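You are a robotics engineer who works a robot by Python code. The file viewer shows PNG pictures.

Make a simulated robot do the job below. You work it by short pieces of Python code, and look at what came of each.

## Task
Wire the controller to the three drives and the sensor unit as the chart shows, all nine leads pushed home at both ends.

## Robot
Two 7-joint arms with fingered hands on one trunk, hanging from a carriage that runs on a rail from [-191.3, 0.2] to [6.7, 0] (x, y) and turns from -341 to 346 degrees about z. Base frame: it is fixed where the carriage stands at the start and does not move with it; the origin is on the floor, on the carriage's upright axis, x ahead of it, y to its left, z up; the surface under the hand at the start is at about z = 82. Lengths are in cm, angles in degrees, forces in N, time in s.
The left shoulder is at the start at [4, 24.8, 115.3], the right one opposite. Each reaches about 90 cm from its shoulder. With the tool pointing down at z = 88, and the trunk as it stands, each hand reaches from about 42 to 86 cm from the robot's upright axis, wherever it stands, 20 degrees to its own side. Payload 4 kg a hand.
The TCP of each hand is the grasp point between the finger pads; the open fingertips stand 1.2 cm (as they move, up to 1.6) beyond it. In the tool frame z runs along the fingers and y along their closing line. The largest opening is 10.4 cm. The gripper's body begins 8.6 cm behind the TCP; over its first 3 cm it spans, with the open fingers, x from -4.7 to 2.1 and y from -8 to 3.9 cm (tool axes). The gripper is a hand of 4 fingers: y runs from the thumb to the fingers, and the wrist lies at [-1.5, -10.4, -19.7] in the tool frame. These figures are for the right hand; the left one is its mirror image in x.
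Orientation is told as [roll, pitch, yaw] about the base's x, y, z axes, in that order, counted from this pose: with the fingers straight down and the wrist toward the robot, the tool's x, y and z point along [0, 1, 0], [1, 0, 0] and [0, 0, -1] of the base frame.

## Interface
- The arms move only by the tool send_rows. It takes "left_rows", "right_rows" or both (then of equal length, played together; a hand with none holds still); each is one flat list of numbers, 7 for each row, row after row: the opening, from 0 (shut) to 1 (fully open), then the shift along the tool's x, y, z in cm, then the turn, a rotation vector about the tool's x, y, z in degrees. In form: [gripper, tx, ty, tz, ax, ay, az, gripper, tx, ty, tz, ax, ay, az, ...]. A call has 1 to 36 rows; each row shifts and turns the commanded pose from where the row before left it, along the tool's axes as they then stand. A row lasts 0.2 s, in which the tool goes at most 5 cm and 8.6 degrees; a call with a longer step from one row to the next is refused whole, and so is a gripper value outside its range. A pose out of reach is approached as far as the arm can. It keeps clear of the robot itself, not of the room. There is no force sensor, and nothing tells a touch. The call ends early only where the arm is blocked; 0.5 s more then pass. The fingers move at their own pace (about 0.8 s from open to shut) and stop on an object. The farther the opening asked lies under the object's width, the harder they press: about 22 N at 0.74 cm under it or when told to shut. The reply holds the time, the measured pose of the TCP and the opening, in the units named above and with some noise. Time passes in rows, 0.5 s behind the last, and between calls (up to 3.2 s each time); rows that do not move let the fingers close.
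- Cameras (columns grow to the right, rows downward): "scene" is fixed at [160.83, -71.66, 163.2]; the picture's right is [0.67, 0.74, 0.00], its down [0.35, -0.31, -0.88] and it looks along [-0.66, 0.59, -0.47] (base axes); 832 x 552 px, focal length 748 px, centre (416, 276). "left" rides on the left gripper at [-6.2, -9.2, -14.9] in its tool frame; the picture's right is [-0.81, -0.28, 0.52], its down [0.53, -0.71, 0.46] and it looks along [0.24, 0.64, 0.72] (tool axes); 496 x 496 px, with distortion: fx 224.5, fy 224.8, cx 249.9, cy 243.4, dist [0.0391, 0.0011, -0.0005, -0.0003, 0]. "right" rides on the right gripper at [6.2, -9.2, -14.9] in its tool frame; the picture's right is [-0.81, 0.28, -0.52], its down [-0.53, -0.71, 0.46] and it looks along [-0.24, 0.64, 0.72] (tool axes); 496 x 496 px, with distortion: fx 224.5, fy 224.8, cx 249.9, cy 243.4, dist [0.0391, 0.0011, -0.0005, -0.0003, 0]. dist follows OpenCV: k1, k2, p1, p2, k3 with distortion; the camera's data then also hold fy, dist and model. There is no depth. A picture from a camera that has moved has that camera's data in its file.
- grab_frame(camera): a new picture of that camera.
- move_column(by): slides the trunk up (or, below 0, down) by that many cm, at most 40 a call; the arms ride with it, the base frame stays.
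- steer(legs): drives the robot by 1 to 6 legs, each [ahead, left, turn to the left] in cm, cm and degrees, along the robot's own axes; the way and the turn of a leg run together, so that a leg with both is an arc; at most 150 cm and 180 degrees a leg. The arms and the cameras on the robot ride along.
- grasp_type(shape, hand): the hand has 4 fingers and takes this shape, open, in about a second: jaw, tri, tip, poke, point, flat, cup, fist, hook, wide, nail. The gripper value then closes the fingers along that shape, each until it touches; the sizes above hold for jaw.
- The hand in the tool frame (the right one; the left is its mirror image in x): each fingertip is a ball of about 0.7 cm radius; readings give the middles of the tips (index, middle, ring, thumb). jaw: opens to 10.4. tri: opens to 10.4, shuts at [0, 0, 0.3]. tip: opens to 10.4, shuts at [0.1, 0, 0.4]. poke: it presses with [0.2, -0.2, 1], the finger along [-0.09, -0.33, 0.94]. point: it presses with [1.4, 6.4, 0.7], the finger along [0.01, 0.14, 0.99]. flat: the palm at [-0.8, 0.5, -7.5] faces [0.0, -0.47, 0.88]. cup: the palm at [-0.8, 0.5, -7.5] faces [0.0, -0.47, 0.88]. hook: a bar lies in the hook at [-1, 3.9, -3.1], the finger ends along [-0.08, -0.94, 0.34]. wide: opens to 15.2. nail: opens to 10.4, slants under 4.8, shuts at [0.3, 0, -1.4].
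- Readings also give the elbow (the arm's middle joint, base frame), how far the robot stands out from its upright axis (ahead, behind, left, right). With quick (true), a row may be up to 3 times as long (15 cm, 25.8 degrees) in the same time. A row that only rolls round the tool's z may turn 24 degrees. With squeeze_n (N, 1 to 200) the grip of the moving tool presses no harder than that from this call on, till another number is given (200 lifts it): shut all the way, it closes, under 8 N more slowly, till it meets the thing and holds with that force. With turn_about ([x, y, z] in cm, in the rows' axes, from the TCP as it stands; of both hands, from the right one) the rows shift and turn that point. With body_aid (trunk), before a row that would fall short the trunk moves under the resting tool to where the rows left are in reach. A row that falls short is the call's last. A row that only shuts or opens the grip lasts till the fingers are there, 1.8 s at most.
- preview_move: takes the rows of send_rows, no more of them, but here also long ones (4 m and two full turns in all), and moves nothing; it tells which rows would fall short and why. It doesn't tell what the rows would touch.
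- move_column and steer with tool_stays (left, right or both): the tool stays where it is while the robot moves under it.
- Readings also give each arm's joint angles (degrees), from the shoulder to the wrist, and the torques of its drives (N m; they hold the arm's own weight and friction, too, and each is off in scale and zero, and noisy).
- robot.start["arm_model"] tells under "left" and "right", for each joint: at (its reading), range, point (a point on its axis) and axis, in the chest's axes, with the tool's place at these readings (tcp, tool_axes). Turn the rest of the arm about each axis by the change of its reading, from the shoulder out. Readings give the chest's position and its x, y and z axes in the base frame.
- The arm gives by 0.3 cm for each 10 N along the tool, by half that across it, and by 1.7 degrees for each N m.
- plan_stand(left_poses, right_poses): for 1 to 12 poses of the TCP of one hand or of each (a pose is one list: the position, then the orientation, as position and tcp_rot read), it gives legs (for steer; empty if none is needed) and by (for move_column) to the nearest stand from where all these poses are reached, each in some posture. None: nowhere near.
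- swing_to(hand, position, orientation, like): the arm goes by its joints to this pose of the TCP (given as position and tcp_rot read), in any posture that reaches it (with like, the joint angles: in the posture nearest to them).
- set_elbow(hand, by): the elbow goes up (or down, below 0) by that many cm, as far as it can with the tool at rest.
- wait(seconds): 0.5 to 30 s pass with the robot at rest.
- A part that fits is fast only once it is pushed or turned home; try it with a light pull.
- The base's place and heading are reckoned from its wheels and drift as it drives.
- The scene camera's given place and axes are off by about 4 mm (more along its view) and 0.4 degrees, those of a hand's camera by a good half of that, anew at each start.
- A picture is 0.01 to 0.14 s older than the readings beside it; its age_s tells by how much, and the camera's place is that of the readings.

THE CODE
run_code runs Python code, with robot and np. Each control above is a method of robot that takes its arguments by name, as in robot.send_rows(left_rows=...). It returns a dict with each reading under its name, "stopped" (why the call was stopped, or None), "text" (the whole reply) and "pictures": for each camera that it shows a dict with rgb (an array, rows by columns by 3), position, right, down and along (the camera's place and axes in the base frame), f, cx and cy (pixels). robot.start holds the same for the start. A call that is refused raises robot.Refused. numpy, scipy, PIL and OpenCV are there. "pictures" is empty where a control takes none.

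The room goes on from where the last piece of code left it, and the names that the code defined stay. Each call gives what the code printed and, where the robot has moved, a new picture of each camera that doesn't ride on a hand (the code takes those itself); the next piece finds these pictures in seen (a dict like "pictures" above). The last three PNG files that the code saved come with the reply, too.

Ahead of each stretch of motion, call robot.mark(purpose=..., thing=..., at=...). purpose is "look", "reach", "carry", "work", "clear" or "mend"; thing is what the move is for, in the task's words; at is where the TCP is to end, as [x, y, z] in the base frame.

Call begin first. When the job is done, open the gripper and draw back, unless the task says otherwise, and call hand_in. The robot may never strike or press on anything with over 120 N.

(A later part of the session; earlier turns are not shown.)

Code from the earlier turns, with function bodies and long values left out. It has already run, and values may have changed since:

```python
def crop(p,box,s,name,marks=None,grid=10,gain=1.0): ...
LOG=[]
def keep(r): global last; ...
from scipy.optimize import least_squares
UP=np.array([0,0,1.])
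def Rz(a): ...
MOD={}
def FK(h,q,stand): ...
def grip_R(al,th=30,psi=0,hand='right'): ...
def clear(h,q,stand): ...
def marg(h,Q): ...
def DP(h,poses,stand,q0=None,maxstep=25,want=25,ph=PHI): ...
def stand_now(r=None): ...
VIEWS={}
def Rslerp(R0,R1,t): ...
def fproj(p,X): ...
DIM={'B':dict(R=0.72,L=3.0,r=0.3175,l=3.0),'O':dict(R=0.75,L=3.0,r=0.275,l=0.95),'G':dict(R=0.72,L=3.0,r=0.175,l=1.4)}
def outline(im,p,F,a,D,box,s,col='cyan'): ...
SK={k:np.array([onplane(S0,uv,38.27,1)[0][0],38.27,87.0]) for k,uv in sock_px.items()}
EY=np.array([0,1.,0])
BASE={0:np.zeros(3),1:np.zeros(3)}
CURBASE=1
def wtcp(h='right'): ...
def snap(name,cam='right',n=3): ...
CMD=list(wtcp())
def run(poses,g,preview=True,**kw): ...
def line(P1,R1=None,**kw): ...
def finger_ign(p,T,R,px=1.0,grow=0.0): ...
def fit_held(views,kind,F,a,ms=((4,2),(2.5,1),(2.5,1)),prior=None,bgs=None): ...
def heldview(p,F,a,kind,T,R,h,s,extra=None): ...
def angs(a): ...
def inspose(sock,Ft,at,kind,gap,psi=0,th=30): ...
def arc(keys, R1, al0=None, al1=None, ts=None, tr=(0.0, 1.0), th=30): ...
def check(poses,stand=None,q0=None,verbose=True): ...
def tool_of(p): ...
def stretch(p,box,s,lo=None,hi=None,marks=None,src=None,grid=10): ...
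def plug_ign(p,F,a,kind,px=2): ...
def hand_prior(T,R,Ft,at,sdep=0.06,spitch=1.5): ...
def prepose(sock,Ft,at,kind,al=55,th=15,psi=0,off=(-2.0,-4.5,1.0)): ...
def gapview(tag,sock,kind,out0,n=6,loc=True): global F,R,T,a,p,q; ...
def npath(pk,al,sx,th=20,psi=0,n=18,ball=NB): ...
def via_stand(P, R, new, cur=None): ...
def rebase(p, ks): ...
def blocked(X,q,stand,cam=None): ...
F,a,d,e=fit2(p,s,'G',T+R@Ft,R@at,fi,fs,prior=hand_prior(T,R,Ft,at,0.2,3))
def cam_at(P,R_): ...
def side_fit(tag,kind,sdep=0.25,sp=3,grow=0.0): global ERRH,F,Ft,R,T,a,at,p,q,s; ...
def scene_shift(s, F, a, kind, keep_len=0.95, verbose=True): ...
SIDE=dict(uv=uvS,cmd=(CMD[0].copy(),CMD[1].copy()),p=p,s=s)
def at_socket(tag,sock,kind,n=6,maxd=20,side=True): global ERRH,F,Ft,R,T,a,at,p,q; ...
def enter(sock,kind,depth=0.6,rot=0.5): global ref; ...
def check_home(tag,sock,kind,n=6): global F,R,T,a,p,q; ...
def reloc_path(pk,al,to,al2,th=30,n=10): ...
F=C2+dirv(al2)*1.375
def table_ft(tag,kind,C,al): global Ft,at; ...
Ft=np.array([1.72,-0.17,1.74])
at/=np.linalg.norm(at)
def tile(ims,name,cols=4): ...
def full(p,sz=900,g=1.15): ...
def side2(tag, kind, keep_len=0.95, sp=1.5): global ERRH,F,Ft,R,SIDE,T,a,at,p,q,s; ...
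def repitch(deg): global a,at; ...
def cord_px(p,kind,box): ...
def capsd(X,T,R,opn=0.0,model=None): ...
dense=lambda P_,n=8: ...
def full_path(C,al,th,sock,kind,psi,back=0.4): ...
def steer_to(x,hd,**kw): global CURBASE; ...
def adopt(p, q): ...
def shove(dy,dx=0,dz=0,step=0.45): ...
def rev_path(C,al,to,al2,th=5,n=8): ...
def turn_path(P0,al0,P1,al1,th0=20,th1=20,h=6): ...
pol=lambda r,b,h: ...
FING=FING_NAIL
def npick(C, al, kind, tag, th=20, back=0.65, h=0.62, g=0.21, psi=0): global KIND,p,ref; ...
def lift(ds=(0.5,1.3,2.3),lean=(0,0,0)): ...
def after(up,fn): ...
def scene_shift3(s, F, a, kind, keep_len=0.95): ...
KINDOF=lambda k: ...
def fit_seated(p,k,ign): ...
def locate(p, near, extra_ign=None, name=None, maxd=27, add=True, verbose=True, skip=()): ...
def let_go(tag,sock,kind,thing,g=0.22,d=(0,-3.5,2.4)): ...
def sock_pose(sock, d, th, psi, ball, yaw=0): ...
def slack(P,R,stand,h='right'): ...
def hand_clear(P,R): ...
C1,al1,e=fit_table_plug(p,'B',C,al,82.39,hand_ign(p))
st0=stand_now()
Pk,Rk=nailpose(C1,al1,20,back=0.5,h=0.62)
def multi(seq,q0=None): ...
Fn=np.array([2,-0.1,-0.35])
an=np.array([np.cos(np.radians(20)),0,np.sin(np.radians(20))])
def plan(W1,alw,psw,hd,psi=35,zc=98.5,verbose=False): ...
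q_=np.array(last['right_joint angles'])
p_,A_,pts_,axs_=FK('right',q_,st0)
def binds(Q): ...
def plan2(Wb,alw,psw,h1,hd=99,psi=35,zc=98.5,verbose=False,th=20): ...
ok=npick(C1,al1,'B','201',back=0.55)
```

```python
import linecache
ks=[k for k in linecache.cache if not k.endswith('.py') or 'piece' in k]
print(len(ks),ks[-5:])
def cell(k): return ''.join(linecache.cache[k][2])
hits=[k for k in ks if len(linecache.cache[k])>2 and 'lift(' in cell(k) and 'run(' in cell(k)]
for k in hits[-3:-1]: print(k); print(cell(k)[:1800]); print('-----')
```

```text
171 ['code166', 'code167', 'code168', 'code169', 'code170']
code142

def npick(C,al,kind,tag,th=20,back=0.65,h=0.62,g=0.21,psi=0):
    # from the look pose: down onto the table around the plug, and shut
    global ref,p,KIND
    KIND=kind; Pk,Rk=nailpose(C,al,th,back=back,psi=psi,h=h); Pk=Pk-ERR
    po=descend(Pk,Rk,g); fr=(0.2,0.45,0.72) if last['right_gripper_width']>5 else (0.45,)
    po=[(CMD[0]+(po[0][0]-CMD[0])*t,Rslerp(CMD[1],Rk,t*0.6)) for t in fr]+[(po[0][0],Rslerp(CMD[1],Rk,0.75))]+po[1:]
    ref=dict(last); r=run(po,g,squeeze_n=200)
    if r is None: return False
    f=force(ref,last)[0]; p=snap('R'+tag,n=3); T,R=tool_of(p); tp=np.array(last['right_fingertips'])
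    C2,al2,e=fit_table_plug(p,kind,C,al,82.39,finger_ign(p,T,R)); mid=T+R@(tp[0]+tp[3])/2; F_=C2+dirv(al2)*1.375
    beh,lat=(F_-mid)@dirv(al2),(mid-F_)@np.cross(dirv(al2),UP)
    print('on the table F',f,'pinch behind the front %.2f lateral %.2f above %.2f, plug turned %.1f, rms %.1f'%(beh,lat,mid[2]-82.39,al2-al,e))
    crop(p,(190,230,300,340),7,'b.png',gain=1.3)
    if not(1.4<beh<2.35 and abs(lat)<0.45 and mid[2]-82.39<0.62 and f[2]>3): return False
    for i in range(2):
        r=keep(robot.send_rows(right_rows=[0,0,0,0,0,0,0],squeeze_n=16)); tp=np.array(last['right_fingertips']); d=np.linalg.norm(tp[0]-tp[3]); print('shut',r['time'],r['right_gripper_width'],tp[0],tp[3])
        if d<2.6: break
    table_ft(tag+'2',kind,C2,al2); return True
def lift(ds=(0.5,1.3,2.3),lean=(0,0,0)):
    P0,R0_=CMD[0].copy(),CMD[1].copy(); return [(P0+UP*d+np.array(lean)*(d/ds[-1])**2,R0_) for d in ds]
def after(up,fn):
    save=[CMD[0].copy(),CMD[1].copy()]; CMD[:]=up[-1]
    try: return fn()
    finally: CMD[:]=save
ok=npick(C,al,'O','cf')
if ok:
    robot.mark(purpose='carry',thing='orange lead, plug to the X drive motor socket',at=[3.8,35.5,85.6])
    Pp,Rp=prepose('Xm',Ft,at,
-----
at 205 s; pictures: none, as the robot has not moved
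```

```python
robot.mark(purpose='carry',thing='blue lead from controller 8, plug toward the sensor unit',at=[108,33.5,87])
Wb=np.array([94,22,111.]); Rb_=grip_R(60,20,-25); W1,R1=via_stand(Wb,Rb_,(6.7,57,st0[2]),st0)
up=lift(lean=(0.3,0.2,0))
po=after(up,lambda:arc([Pk+[3,1,10],(Pk+W1)/2+[-1,0,5],W1],R1,al0=al1,al1=60-57+st0[1],tr=(0.05,1),th=20))
c,Q=check(up+po)
r=run(up,0); print(last['right_fingertips'][0],last['right_fingertips'][3])
if last['right_gripper_width']>0.55 and c<3000:
    r=run(po,0,squeeze_n=200); print(last['right_fingertips'][0],last['right_fingertips'][3])
p=snap('R202',n=3); T,R=tool_of(p); tile([heldview(p,T+R@Ft,R@at,'B',T,R,60,7),full(p,840)],'a.png',2)
```

```text
n 28 cost 749 margin 17 clear arm/hand/trunk [11.95  0.58 20.27] other arm 42.6 end q [  98.   58. -101.   49.  -94.   71.  -90.]
t 205.9 cmd [23.86  3.   83.22] err [-0.09 -0.11 -0.01] [-0.17 -0.11 -0.2 ] w 0.85 q [71.2, 56.4, -109.9, 79.0, -44.8, 58.7, 99.7] chest [-27.89, 0.03, 129.9]
[0.32, 1.12, -1.31] [0.24, -1.3, -1.62]
t 211.4 cmd [ 61.9   -7.31 111.  ] err [ 0.01  0.01 -0.17] [-0.15 -0.13  0.09] w 0.88 q [102.2, 57.2, -110.8, 48.8, -88.3, 68.0, -90.5] chest [-27.89, 0.04, 129.89]
[0.44, 1.0, -1.39] [0.33, -1.29, -1.55]
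at 212 s; pictures: scene, a.png
```

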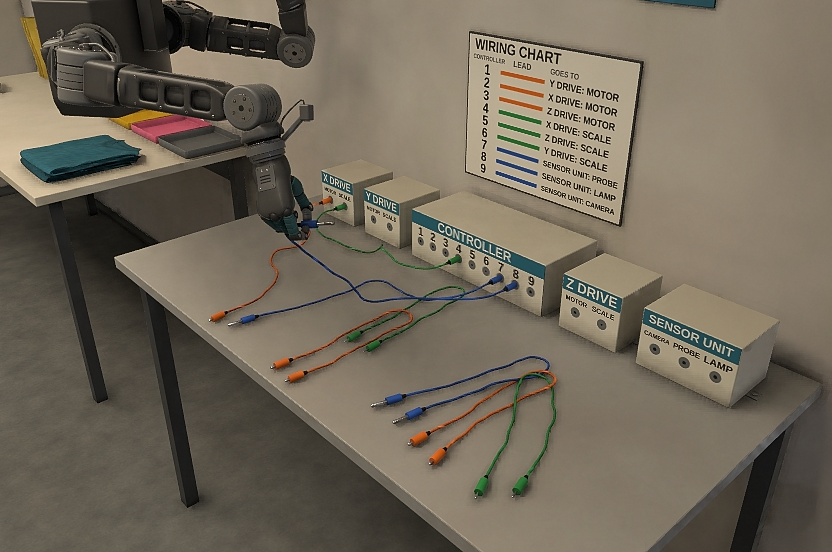

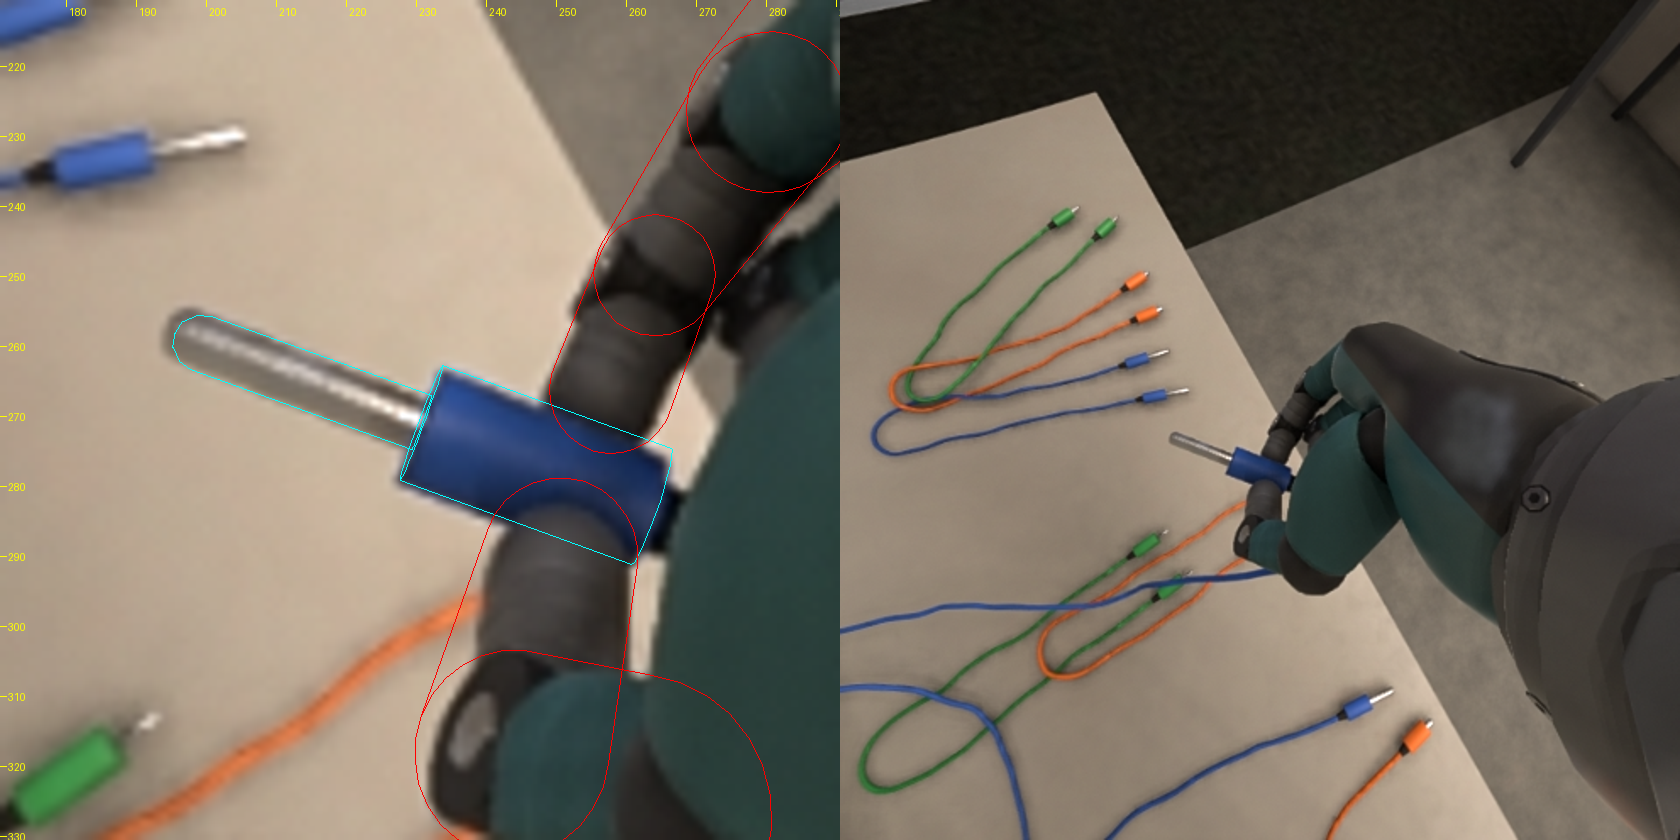

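```python
ql=np.array(last['left_joint angles'])
print([np.round(clear('left',ql,(x_,h_,130)),1) for x_,h_ in ((-27.8,38),(-10,48),(6.7,57),(6.7,80),(6.7,99),)], np.round(clear('left',ql,(6.7,99,98)),1))
r=steer_to(6.7,57); print(last['right_fingertips'][0],last['right_fingertips'][3])
s=snap('S203','scene',3); full(s,1300).save('a.png')
```

```text
[array([ 6.7, 25.2, 13.2]), array([ 6. , 22.5, 13.2]), array([ 6.7, 21. , 13.2]), array([13.4, 19.5, 13.2]), array([23.9, 21.3, 13.2])] [11.2 21.3 13.2]
214.6 None [6.22, 0.11, 56.8] [6.33, 0.02, 129.88] tcp [ 93.52  21.45 110.78] q [102.2, 57.3, -110.8, 48.9, -88.2, 68.0, -90.3]
[0.44, 1.0, -1.39] [0.33, -1.29, -1.55]
at 215 s; pictures: scene, a.png
```

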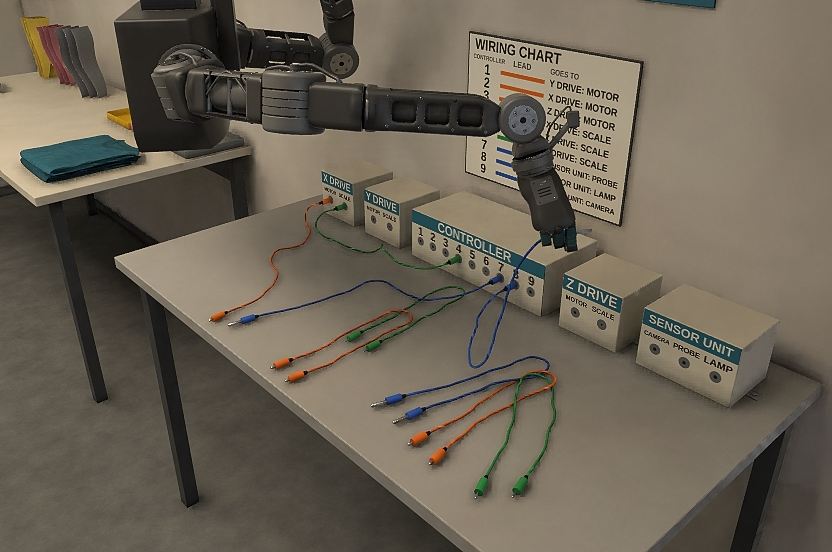

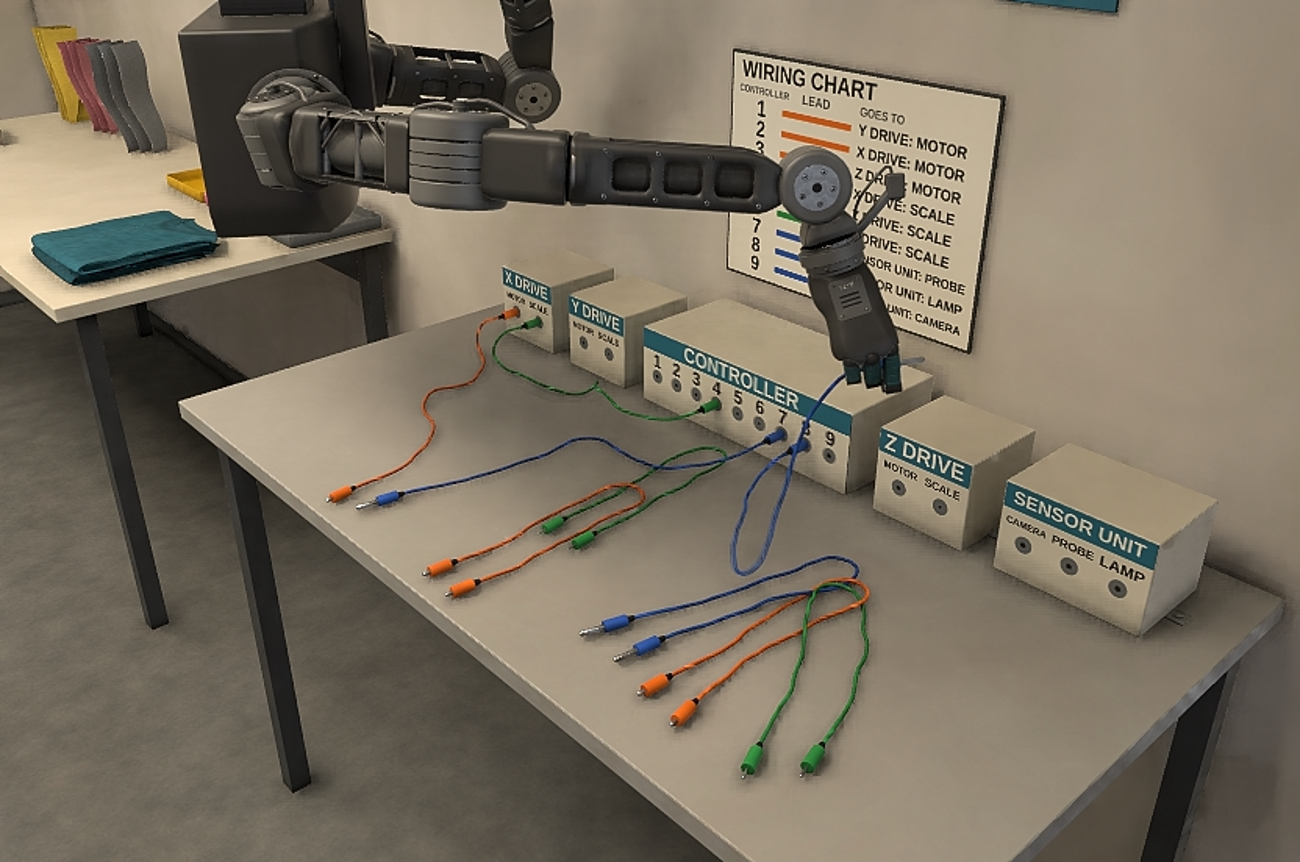

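```python
prev=None
for l in LOG:
    k=tuple(np.round(l['robot x, y, heading'],0)) if 'robot x, y, heading' in l else None
    if k is not None and (prev is None or abs(k[0]-prev[0])>1.5 or abs(k[2]-prev[2])>1.5): print(l['time'],l['robot x, y, heading'],l['chest position'],l['stopped'],l['text'][:0])
    prev=k or prev
print(robot.start['robot x, y, heading'],robot.start['chest position']); print(BASE); print(last['text'][:200]); print(last['text'][-400:])
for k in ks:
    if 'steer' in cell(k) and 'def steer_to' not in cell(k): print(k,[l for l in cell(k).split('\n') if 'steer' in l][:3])
```

```text
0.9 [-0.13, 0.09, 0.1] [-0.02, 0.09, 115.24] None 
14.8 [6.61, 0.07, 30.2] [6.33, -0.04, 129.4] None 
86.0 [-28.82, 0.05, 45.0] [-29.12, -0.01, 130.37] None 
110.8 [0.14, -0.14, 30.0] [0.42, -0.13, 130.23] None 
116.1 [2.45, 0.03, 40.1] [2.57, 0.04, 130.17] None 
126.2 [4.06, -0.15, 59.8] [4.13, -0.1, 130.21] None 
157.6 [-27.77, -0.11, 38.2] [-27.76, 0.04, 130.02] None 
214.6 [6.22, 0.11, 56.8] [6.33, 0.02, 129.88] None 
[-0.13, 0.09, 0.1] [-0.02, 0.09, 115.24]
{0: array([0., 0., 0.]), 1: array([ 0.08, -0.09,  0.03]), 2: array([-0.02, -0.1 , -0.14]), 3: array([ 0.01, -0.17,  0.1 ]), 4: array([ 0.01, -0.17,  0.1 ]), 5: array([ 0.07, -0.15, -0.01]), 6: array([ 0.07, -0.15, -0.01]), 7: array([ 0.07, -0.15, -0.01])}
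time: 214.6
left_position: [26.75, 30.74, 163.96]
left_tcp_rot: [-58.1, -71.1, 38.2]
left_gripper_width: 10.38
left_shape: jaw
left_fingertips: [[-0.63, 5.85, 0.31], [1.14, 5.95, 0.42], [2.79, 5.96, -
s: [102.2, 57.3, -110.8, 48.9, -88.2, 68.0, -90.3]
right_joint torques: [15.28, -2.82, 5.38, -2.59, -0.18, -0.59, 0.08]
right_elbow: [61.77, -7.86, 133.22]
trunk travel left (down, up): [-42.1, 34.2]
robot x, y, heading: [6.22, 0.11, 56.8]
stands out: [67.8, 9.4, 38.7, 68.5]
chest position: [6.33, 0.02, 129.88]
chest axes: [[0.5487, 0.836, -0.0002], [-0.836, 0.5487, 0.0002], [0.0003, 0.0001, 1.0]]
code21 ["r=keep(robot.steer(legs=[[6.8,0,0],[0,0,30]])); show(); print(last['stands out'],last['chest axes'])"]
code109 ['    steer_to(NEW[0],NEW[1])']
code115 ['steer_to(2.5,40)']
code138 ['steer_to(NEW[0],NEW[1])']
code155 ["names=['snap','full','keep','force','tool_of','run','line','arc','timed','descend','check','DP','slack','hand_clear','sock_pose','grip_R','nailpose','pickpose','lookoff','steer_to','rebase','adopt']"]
at 215 s; pictures: none, as the robot has not moved
```

```python
def avg_stand(n=12):
    rs=[robot.grab_frame(camera='left') for i in range(n)]
    return np.mean([x['robot x, y, heading'] for x in rs],0),np.mean([x['chest position'] for x in rs],0)
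try:
    b,c_=avg_stand(); print(b,c_)
except Exception as ex:
    print('no readings in grab',ex); b=np.array(last['robot x, y, heading'])
d=0.9; hd=99.2
r=keep(robot.steer(legs=[[0,0,float(hd-b[2])],[float(d*np.cos(np.radians(hd))),float(-d*np.sin(np.radians(hd))),0]],tool_stays='right'))
n=max(BASE)+1; BASE[n]=BASE[CURBASE].copy(); CURBASE=n; CMD[:]=wtcp(); print(r['text']); print(CMD[0])
```

```text
no readings in grab 'robot x, y, heading'
time: 222.2
left_position: [0.44, 36.54, 163.9]
left_tcp_rot: [-58.1, -71.1, 81.2]
left_gripper_width: 10.38
left_shape: jaw
left_fingertips: [[-0.63, 5.85, 0.31], [1.14, 5.95, 0.42], [2.79, 5.96, -0.02], [0.0, -5.93, 0.2]]
left_joint angles: [73.9, 14.4, -15.1, 121.3, 61.5, -52.2, 41.6]
left_joint torques: [15.15, -0.67, 3.25, -1.19, -0.43, 0.81, 0.17]
left_elbow: [-31.25, 29.36, 123.8]
right_position: [93.44, 21.57, 110.82]
right_tcp_rot: [20.2, 25.0, -30.0]
right_gripper_width: 0.88
right_shape: nail
right_fingertips: [[0.44, 1.0, -1.39], [-0.87, -0.26, -5.81], [-2.51, -0.39, -6.48], [0.37, -1.3, -1.52]]
right_joint angles: [113.5, 129.1, -86.1, 72.3, -118.1, 86.2, -100.9]
right_joint torques: [-6.57, -8.07, 6.63, 2.48, -0.16, -0.54, 0.04]
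right_elbow: [59.44, -3.94, 122.96]
trunk travel left (down, up): [-42.2, 34.1]
robot x, y, heading: [6.32, -0.19, 99.5]
stands out: [42.3, 20.8, 38.7, 94.6]
chest position: [6.37, -0.01, 129.92]
chest axes: [[-0.1668, 0.986, -0.0001], [-0.986, -0.1668, 0.0], [0.0, 0.0001, 1.0]]
[ 93.51  21.41 110.82]
at 222 s; pictures: scene
```

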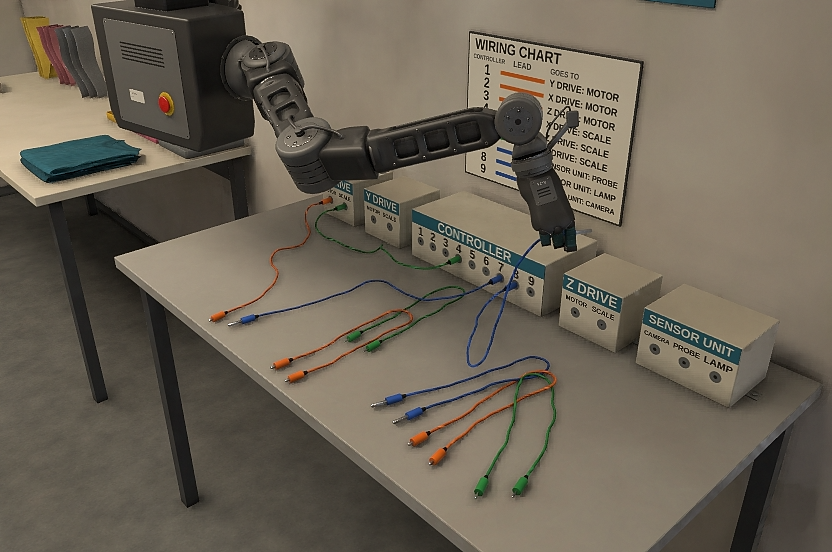

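```python
p=snap('R204',n=6); T,R=tool_of(p); print(T,CMD[0],list(p['read'].keys()))
q=locate(p,'probe',plug_ign(p,T+R@Ft,R@at,'B',2),None,maxd=30); print(tool_of(q)[0]-T)
crop(q,(0,0,496,496),2.4,'a.png',marks=np.array([fproj(q,SK[k])[0] for k in ('Zm','Zs','cam','probe','lamp')]),grid=50,gain=1.2)
```

```text
[ 93.72  21.59 110.83] [ 93.51  21.41 110.82] ['stopped', 'taken']
located on ['Zm', 'Zs', 'cam', 'probe', 'lamp'] dropped [] shift [-0.04  0.08  0.03  0.01 -0.01  0.05] sd [0.05 0.05 0.07] res [0.03 0.04 0.01 0.03 0.08]
[-0.04  0.08  0.03]
at 224 s; pictures: a.png
```

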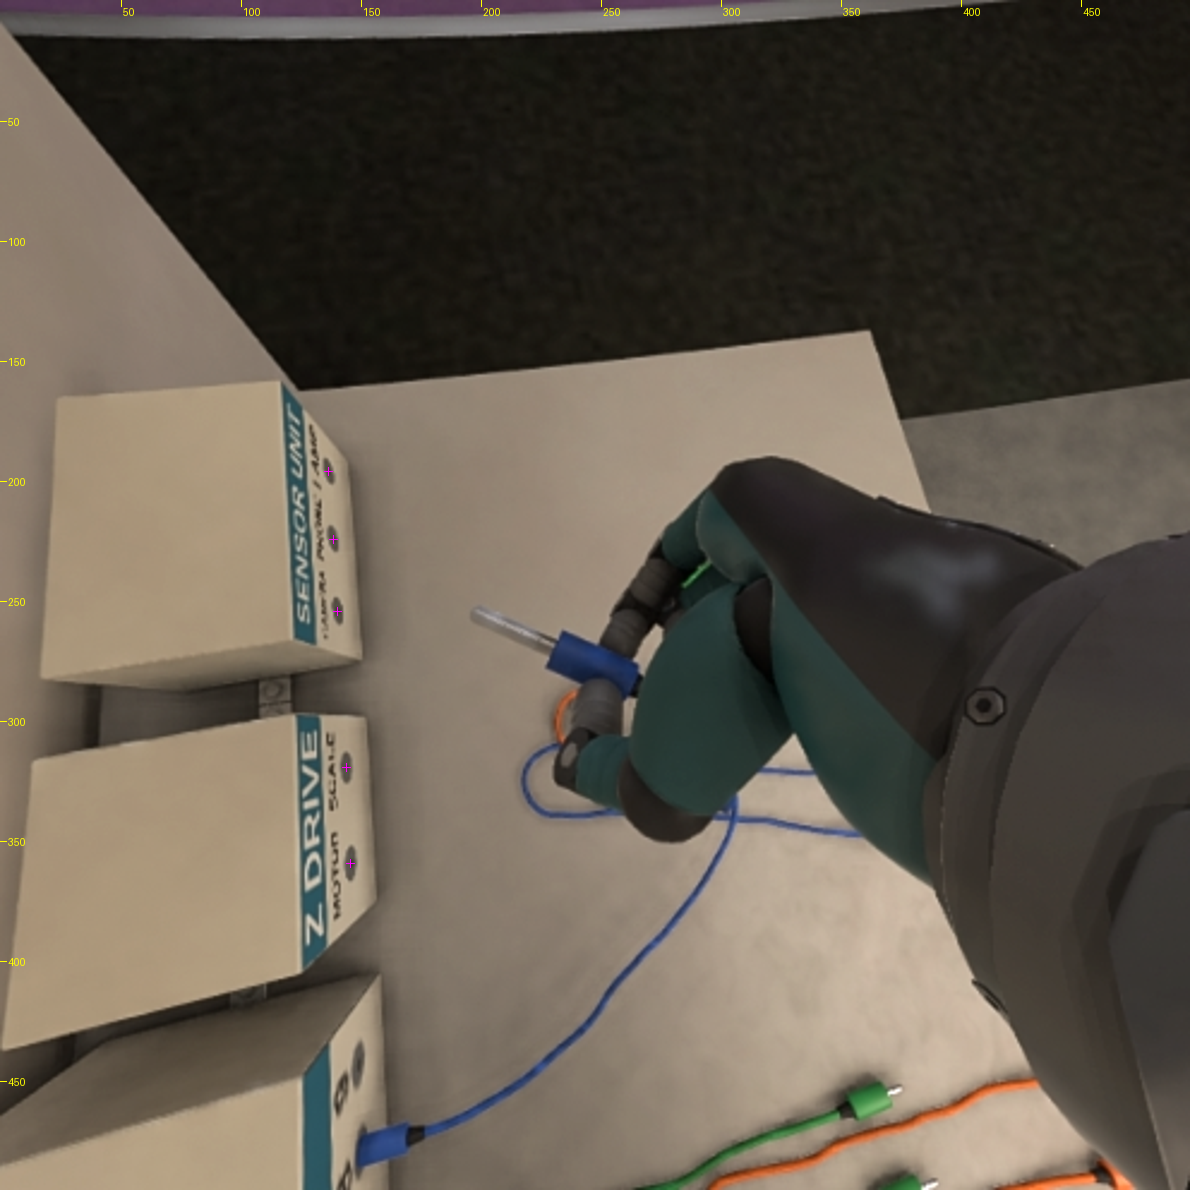

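```python
zz=[(l['time'],l['chest position'][2],l['trunk travel left (down, up)'][0],l['right_joint angles'][3],round(float(marg('right',np.array([l['right_joint angles']]))[0]))) for l in LOG if 'chest position' in l]
pv=None
for z_ in zz:
    if pv is None or abs(z_[2]-pv[2])>0.15: print(z_); pv=z_
s=snap('S204','scene',10)
st=stand_now(); print(st)
def boxpts(st,zb,xa=-9.4,xb=9.4,w=17.6):
    return np.array([Rz(st[1])@np.array([x_,y_,0])+[st[0],0,st[2]+zb] for x_ in (xa,xb) for y_ in (-w,w)])
ims=[]
for nm,st_ in (('S204',st),('S203',(6.33,56.8,129.9)),('S200',(-27.8,38.2,130.0))):
    v=VIEWS[nm]; m=fproj(v,boxpts(st_,-15.5)); c=np.round(m.mean(0)); ims.append(crop(v,(max(0,c[0]-95),c[1]-60,max(0,c[0]-95)+190,c[1]+35),5,None,marks=m,grid=20,gain=2.2))
tile(ims,'a.png',2)
```

```text
(0.9, 115.24, -27.5, 72.9, 21)
(3.4, 130.12, -42.5, 72.8, 21)
(5.0, 130.11, -42.3, 72.8, 21)
(14.8, 129.4, -41.6, 111.7, 20)
(15.9, 129.86, -42.4, 96.0, 22)
(17.2, 130.11, -42.0, 97.4, 23)
(56.1, 130.43, -42.5, 100.0, 31)
(157.6, 130.02, -42.2, 97.3, 38)
(6.37, 99.5, 129.92)
at 224 s; pictures: a.png
```

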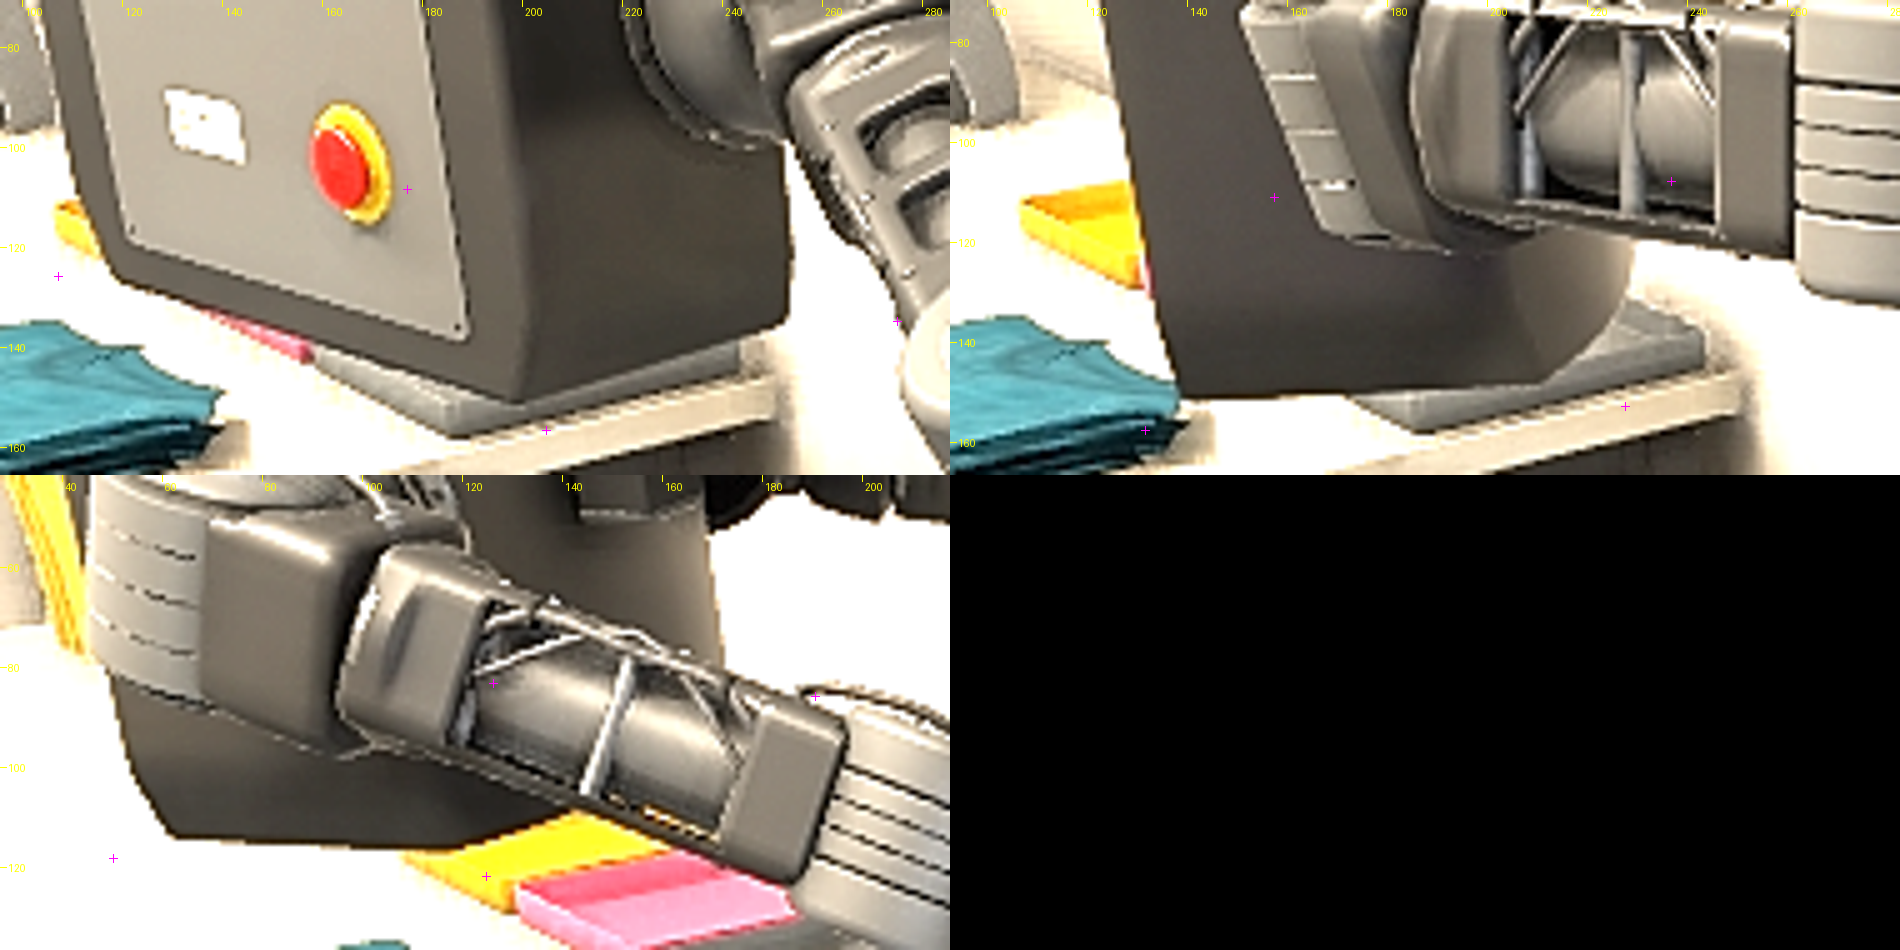

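```python
ST={'S204':(6.42,99.5,129.92),'S203':(6.4,56.8,129.9),'S200':(-27.7,38.2,130.0)}
obs=[('S204',0,-1,(199,151.2)),('S203',0,-1,(138.5,151)),('S200',0,-1,(62.5,114)),('S204',0,1,(119.5,126.5)),('S204',1,-1,(253,135)),('S203',1,-1,(210,148.5)),('S200',1,-1,(118,116.3))]
def f(x):
    r=[]
    for nm,i,sg,uv in obs:
        st_=ST[nm]; X=Rz(st_[1])@np.array([x[i],sg*x[2+i],0])+[st_[0],0,st_[2]+x[4+i]]; r+=list(fproj(VIEWS[nm],X)[0]-uv)
    return np.array(r)
r=least_squares(f,[-9,9,15,15,-15,-15]); print(r.x,r.fun.round(1),np.sqrt(np.diag(np.linalg.inv(r.jac.T@r.jac))).round(2))
```

```text
[ -8.43   5.79  14.31  14.43 -15.27 -15.3 ] [-0.4  0.   0.9  0.3 -0.4 -0.3 -0.3 -0.1 -0.3  0.1  0.7 -0.4 -0.6  0.3] [0.12 0.14 0.2  0.26 0.11 0.14]
at 224 s; pictures: none, as the robot has not moved
```

```python
def vis(X,T,R,cam=None,model=None):
    cam=s['position'] if cam is None else cam; v=(cam-X)/np.linalg.norm(cam-X); pts=X+np.linspace(0.7,25,80)[:,None]*v; d=[]
    for a_,b_ in (model or FING):
        A=T+R@np.array(a_[:3]); B=T+R@np.array(b_[:3]); t=np.clip((pts-A)@(B-A)/((B-A)@(B-A)),0,1); d.append((np.linalg.norm(pts-A-t[:,None]*(B-A),axis=1)-(a_[3]+(b_[3]-a_[3])*t)).min())
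    return min(d)
st2=stand_now(); st3=(st2[0],st2[1],101.5)
for alp in (45,55,65):
    for ps in (15,25,35):
        Pp,Rp=prepose('probe',Ft,at,'B',al=alp,th=20,psi=ps,off=(-1.5,-3.5,1.0)); Pi,Ri=inspose('probe',Ft,at,'B',0.8,35,20)
        W2=Pp+UP*(st2[2]-st3[2]); po=line(W2,Rp); po2=[via_stand(Pp+(Pi-Pp)*t,Rslerp(Rp,Ri,t),st3,st2) for t in np.linspace(0,1,7)]
        r=DP('right',po+po2,st2,np.array(last['right_joint angles']))
        print(alp,ps,'vis %.2f %.2f'%(vis(Pp+Rp@Ft,Pp,Rp),vis(Pp+Rp@(Ft-at*0.9),Pp,Rp)),'slack %.1f %.1f'%(slack(Pp,Rp,st3),slack(Pi+EY*2.2,Ri,st3)),len(po),None if r is None else (round(r[0]),binds(r[1]),np.round(r[1][len(po)]),np.round(r[1][-1])))
```

```text
45 15 vis 0.45 -0.40 slack 2.0 2.8 7 (514, 'j5@13:9', array([  91.,   94.,  -91.,   38., -144.,   74.,  -77.]), array([  71.,  106., -100.,   47., -155.,   20.,  -68.]))
45 25 vis 0.47 -0.35 slack 2.6 2.8 8 (655, 'j5@14:8', array([  54.,   94.,  -67.,   42., -145.,   74.,  -69.]), array([  56.,  106.,  -94.,   47., -156.,   19.,  -58.]))
45 35 vis 0.61 -0.04 slack 2.9 2.8 10 (892, 'j5@16:7', array([  55.,   93.,  -73.,   44., -152.,   76.,  -65.]), array([  49.,  106.,  -91.,   47., -157.,   18.,  -52.]))
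55 15 vis -0.13 -0.66 slack 3.4 2.8 7 (398, 'j5@13:9', array([  82.,  101.,  -86.,   47., -139.,   66.,  -81.]), array([  71.,  106., -100.,   47., -155.,   20.,  -68.]))
55 25 vis -0.02 -0.70 slack 4.4 2.8 8 (488, 'j5@14:8', array([  65.,  102.,  -81.,   52., -143.,   66.,  -71.]), array([  64.,  106.,  -97.,   47., -156.,   20.,  -63.]))
55 35 vis 0.15 -0.30 slack 5.0 2.8 9 (664, 'j5@15:6', array([  42.,  102.,  -72.,   55., -145.,   66.,  -60.]), array([  41.,  106.,  -89.,   47., -158.,   17.,  -46.]))
65 15 vis -0.71 -0.37 slack 4.0 2.8 7 (347, 'j5@13:9', array([  91.,  105.,  -91.,   50., -139.,   59.,  -91.]), array([  79.,  107., -102.,   47., -155.,   21.,  -73.]))
65 25 vis -0.53 -0.63 slack 5.4 2.8 8 (434, 'j5@14:8', array([  62.,  107.,  -83.,   57., -139.,   54.,  -73.]), array([  56.,  106.,  -94.,   47., -156.,   19.,  -58.]))
65 35 vis -0.32 -0.49 slack 6.3 2.8 9 (662, 'j5@15:6', array([  28.,  109.,  -73.,   60., -141.,   51.,  -52.]), array([  41.,  106.,  -89.,   47., -158.,   17.,  -46.]))
at 224 s; pictures: none, as the robot has not moved
```

```python
Pp,Rp=prepose('probe',Ft,at,'B',al=48,th=20,psi=22,off=(-1.8,-3.5,1.0)); W2=Pp+UP*(st2[2]-101.5); print(Pp,slack(Pp,Rp,st3),vis(Pp+Rp@Ft,Pp,Rp))
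po=line(W2,Rp); check(po)
r=run(po,0); print(last['right_fingertips'][0],last['right_fingertips'][3],last['right_elbow'])
q_=np.array(last['right_joint angles']); print('clear when lowered',clear('right',q_,st3),clear('left',np.array(last['left_joint angles']),st3))
for z_ in (120,110,104): print(z_,np.round(clear('right',q_,(st3[0],st3[1],z_)),1))
```

```text
[105.56  31.62  86.62] 3.2998493611105317 0.3211970699416138
n 8 cost 198 margin 18 clear arm/hand/trunk [18.57 16.22 21.82] other arm 42.6 end q [  81.   97.  -88.   46. -146.   73.  -73.]
t 225.8 cmd [105.56  31.62 115.04] err [-0.03 -0.06 -0.06] [0.17 0.25 0.15] w 0.82 q [96.9, 97.2, -99.9, 46.2, -149.9, 74.1, -74.1] chest [6.29, 0.01, 130.05]
[0.4, 0.99, -1.32] [0.37, -1.3, -1.52] [62.62, 12.46, 129.42]
clear when lowered (np.float64(-0.5455967790330165), np.float64(0.9068674667390377), np.float64(25.658442202764547)) (np.float64(14.47655613097907), np.float64(21.431841122782252), np.float64(13.17238185154769))
120 [17.6 11.6 25.7]
110 [ 7.7  4.6 25.7]
104 [ 1.8  1.8 25.7]
at 226 s; pictures: scene
```

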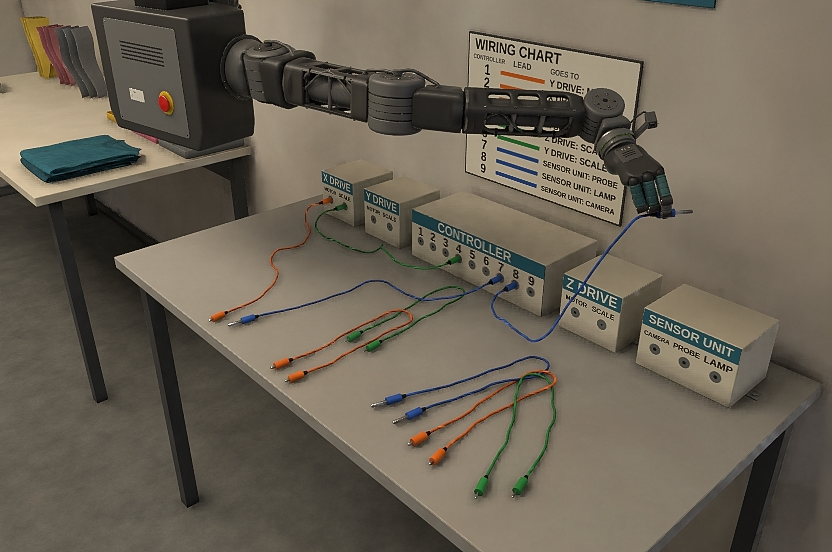

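```python
side2('205','B'); uv,ph=scene_shift3(s,F,a,'B',0.9); print(uv,SIDE['uv'],ph)
```

```text
was [ 2.   -0.   -0.54] [ 0.94 -0.02  0.34]
hand only [ 2.05  0.01 -0.54] [0.94 0.03 0.33] 2.6
{'c': array([ 0.52, -1.61]), 'y': array([-0.38, -1.53]), 'yc': array([-0.31, -1.55])} front at [673.82 212.19]
depth, hand shift [-0.15 -0.05  0.02  0.1 ]
Ft [ 2.08 -0.07 -0.67] at [0.94 0.03 0.33] angles [45.8  1.3] T-CMD [ 0.04 -0.09  0.03]
{'c': array([ 0.77, -0.08,  0.01]), 'y': array([-0.08,  0.09,  1.71]), 'yc': array([0.02, 0.09, 2.33])}
[673.85 212.31] [673.82 212.19] 2.334321836010361
at 226 s; pictures: a.png
```

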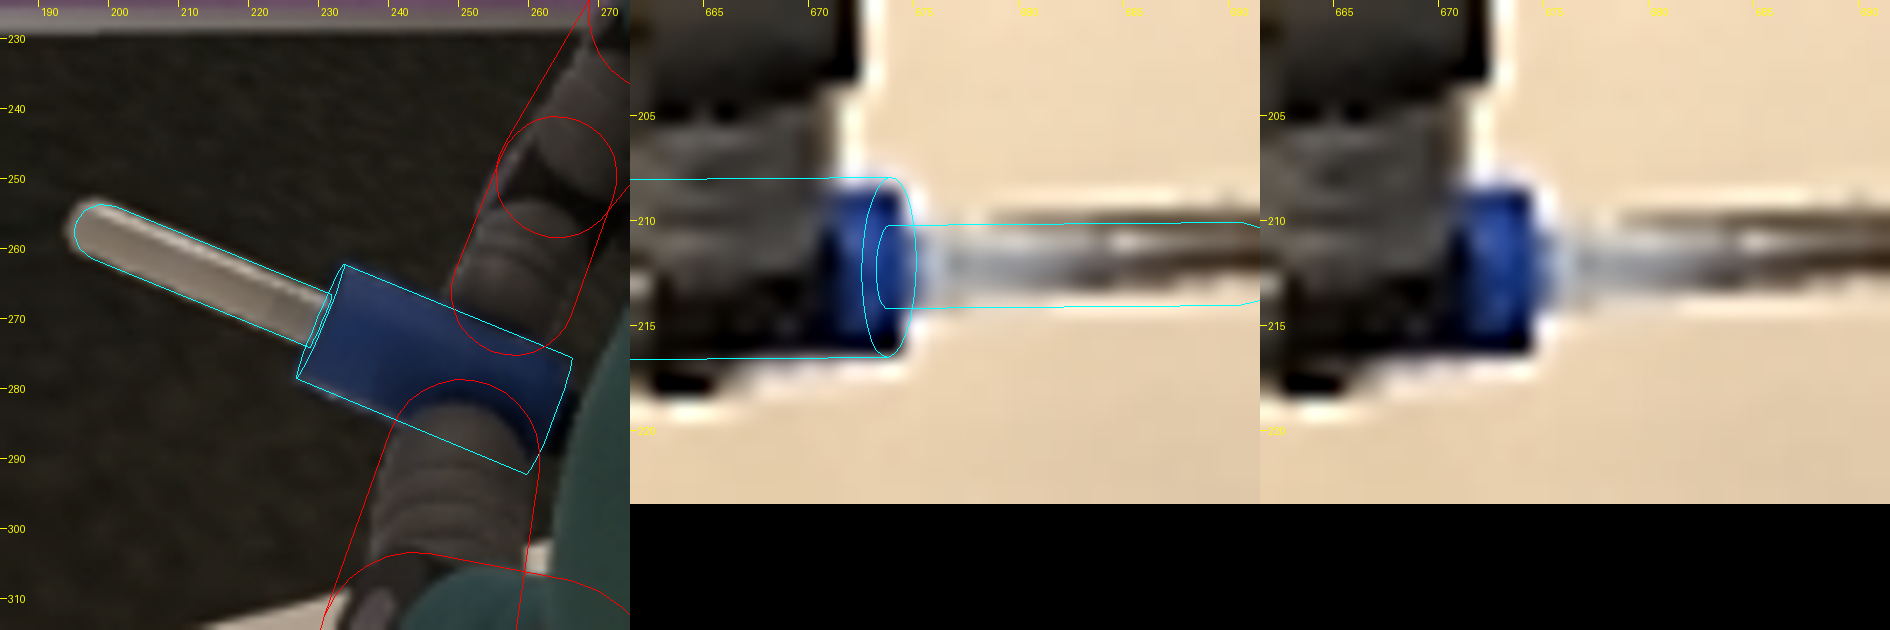

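```python
def both(p_,s_,kind,F,a,T,R,sa=1.0):
    fi=finger_ign(p_,T,R,1.0,-0.05); si=finger_ign(s_,T,R,1.0,0.05)
    return fit_held([(p_,fi),(s_,si)],kind,F,a,ms=((3,1),(2.5,1),(2.5,1)),prior=hand_prior(T,R,R.T@(F-T),R.T@a,0.1,sa*5))
F2,a2,e=both(q,s,'B',F,a,T,R); print(R.T@(F2-T),R.T@a2,angs(a2),e)
c=np.round(fproj(s,F+a*1.0)[0]); box=(c[0]-15,c[1]-10,c[0]+17,c[1]+10); im=stretch(s,box,26,grid=5); im2=im.copy(); outline(im2,s,F2,a2,DIM['B'],box,26)
tile([heldview(q,F2,a2,'B',T,R,45,9),im2,im],'a.png',2)
```

```text
[ 2.12 -0.08 -0.67] [ 0.96 -0.01  0.28] [48.79  3.69] 3.2907696622640965
at 226 s; pictures: a.png
```

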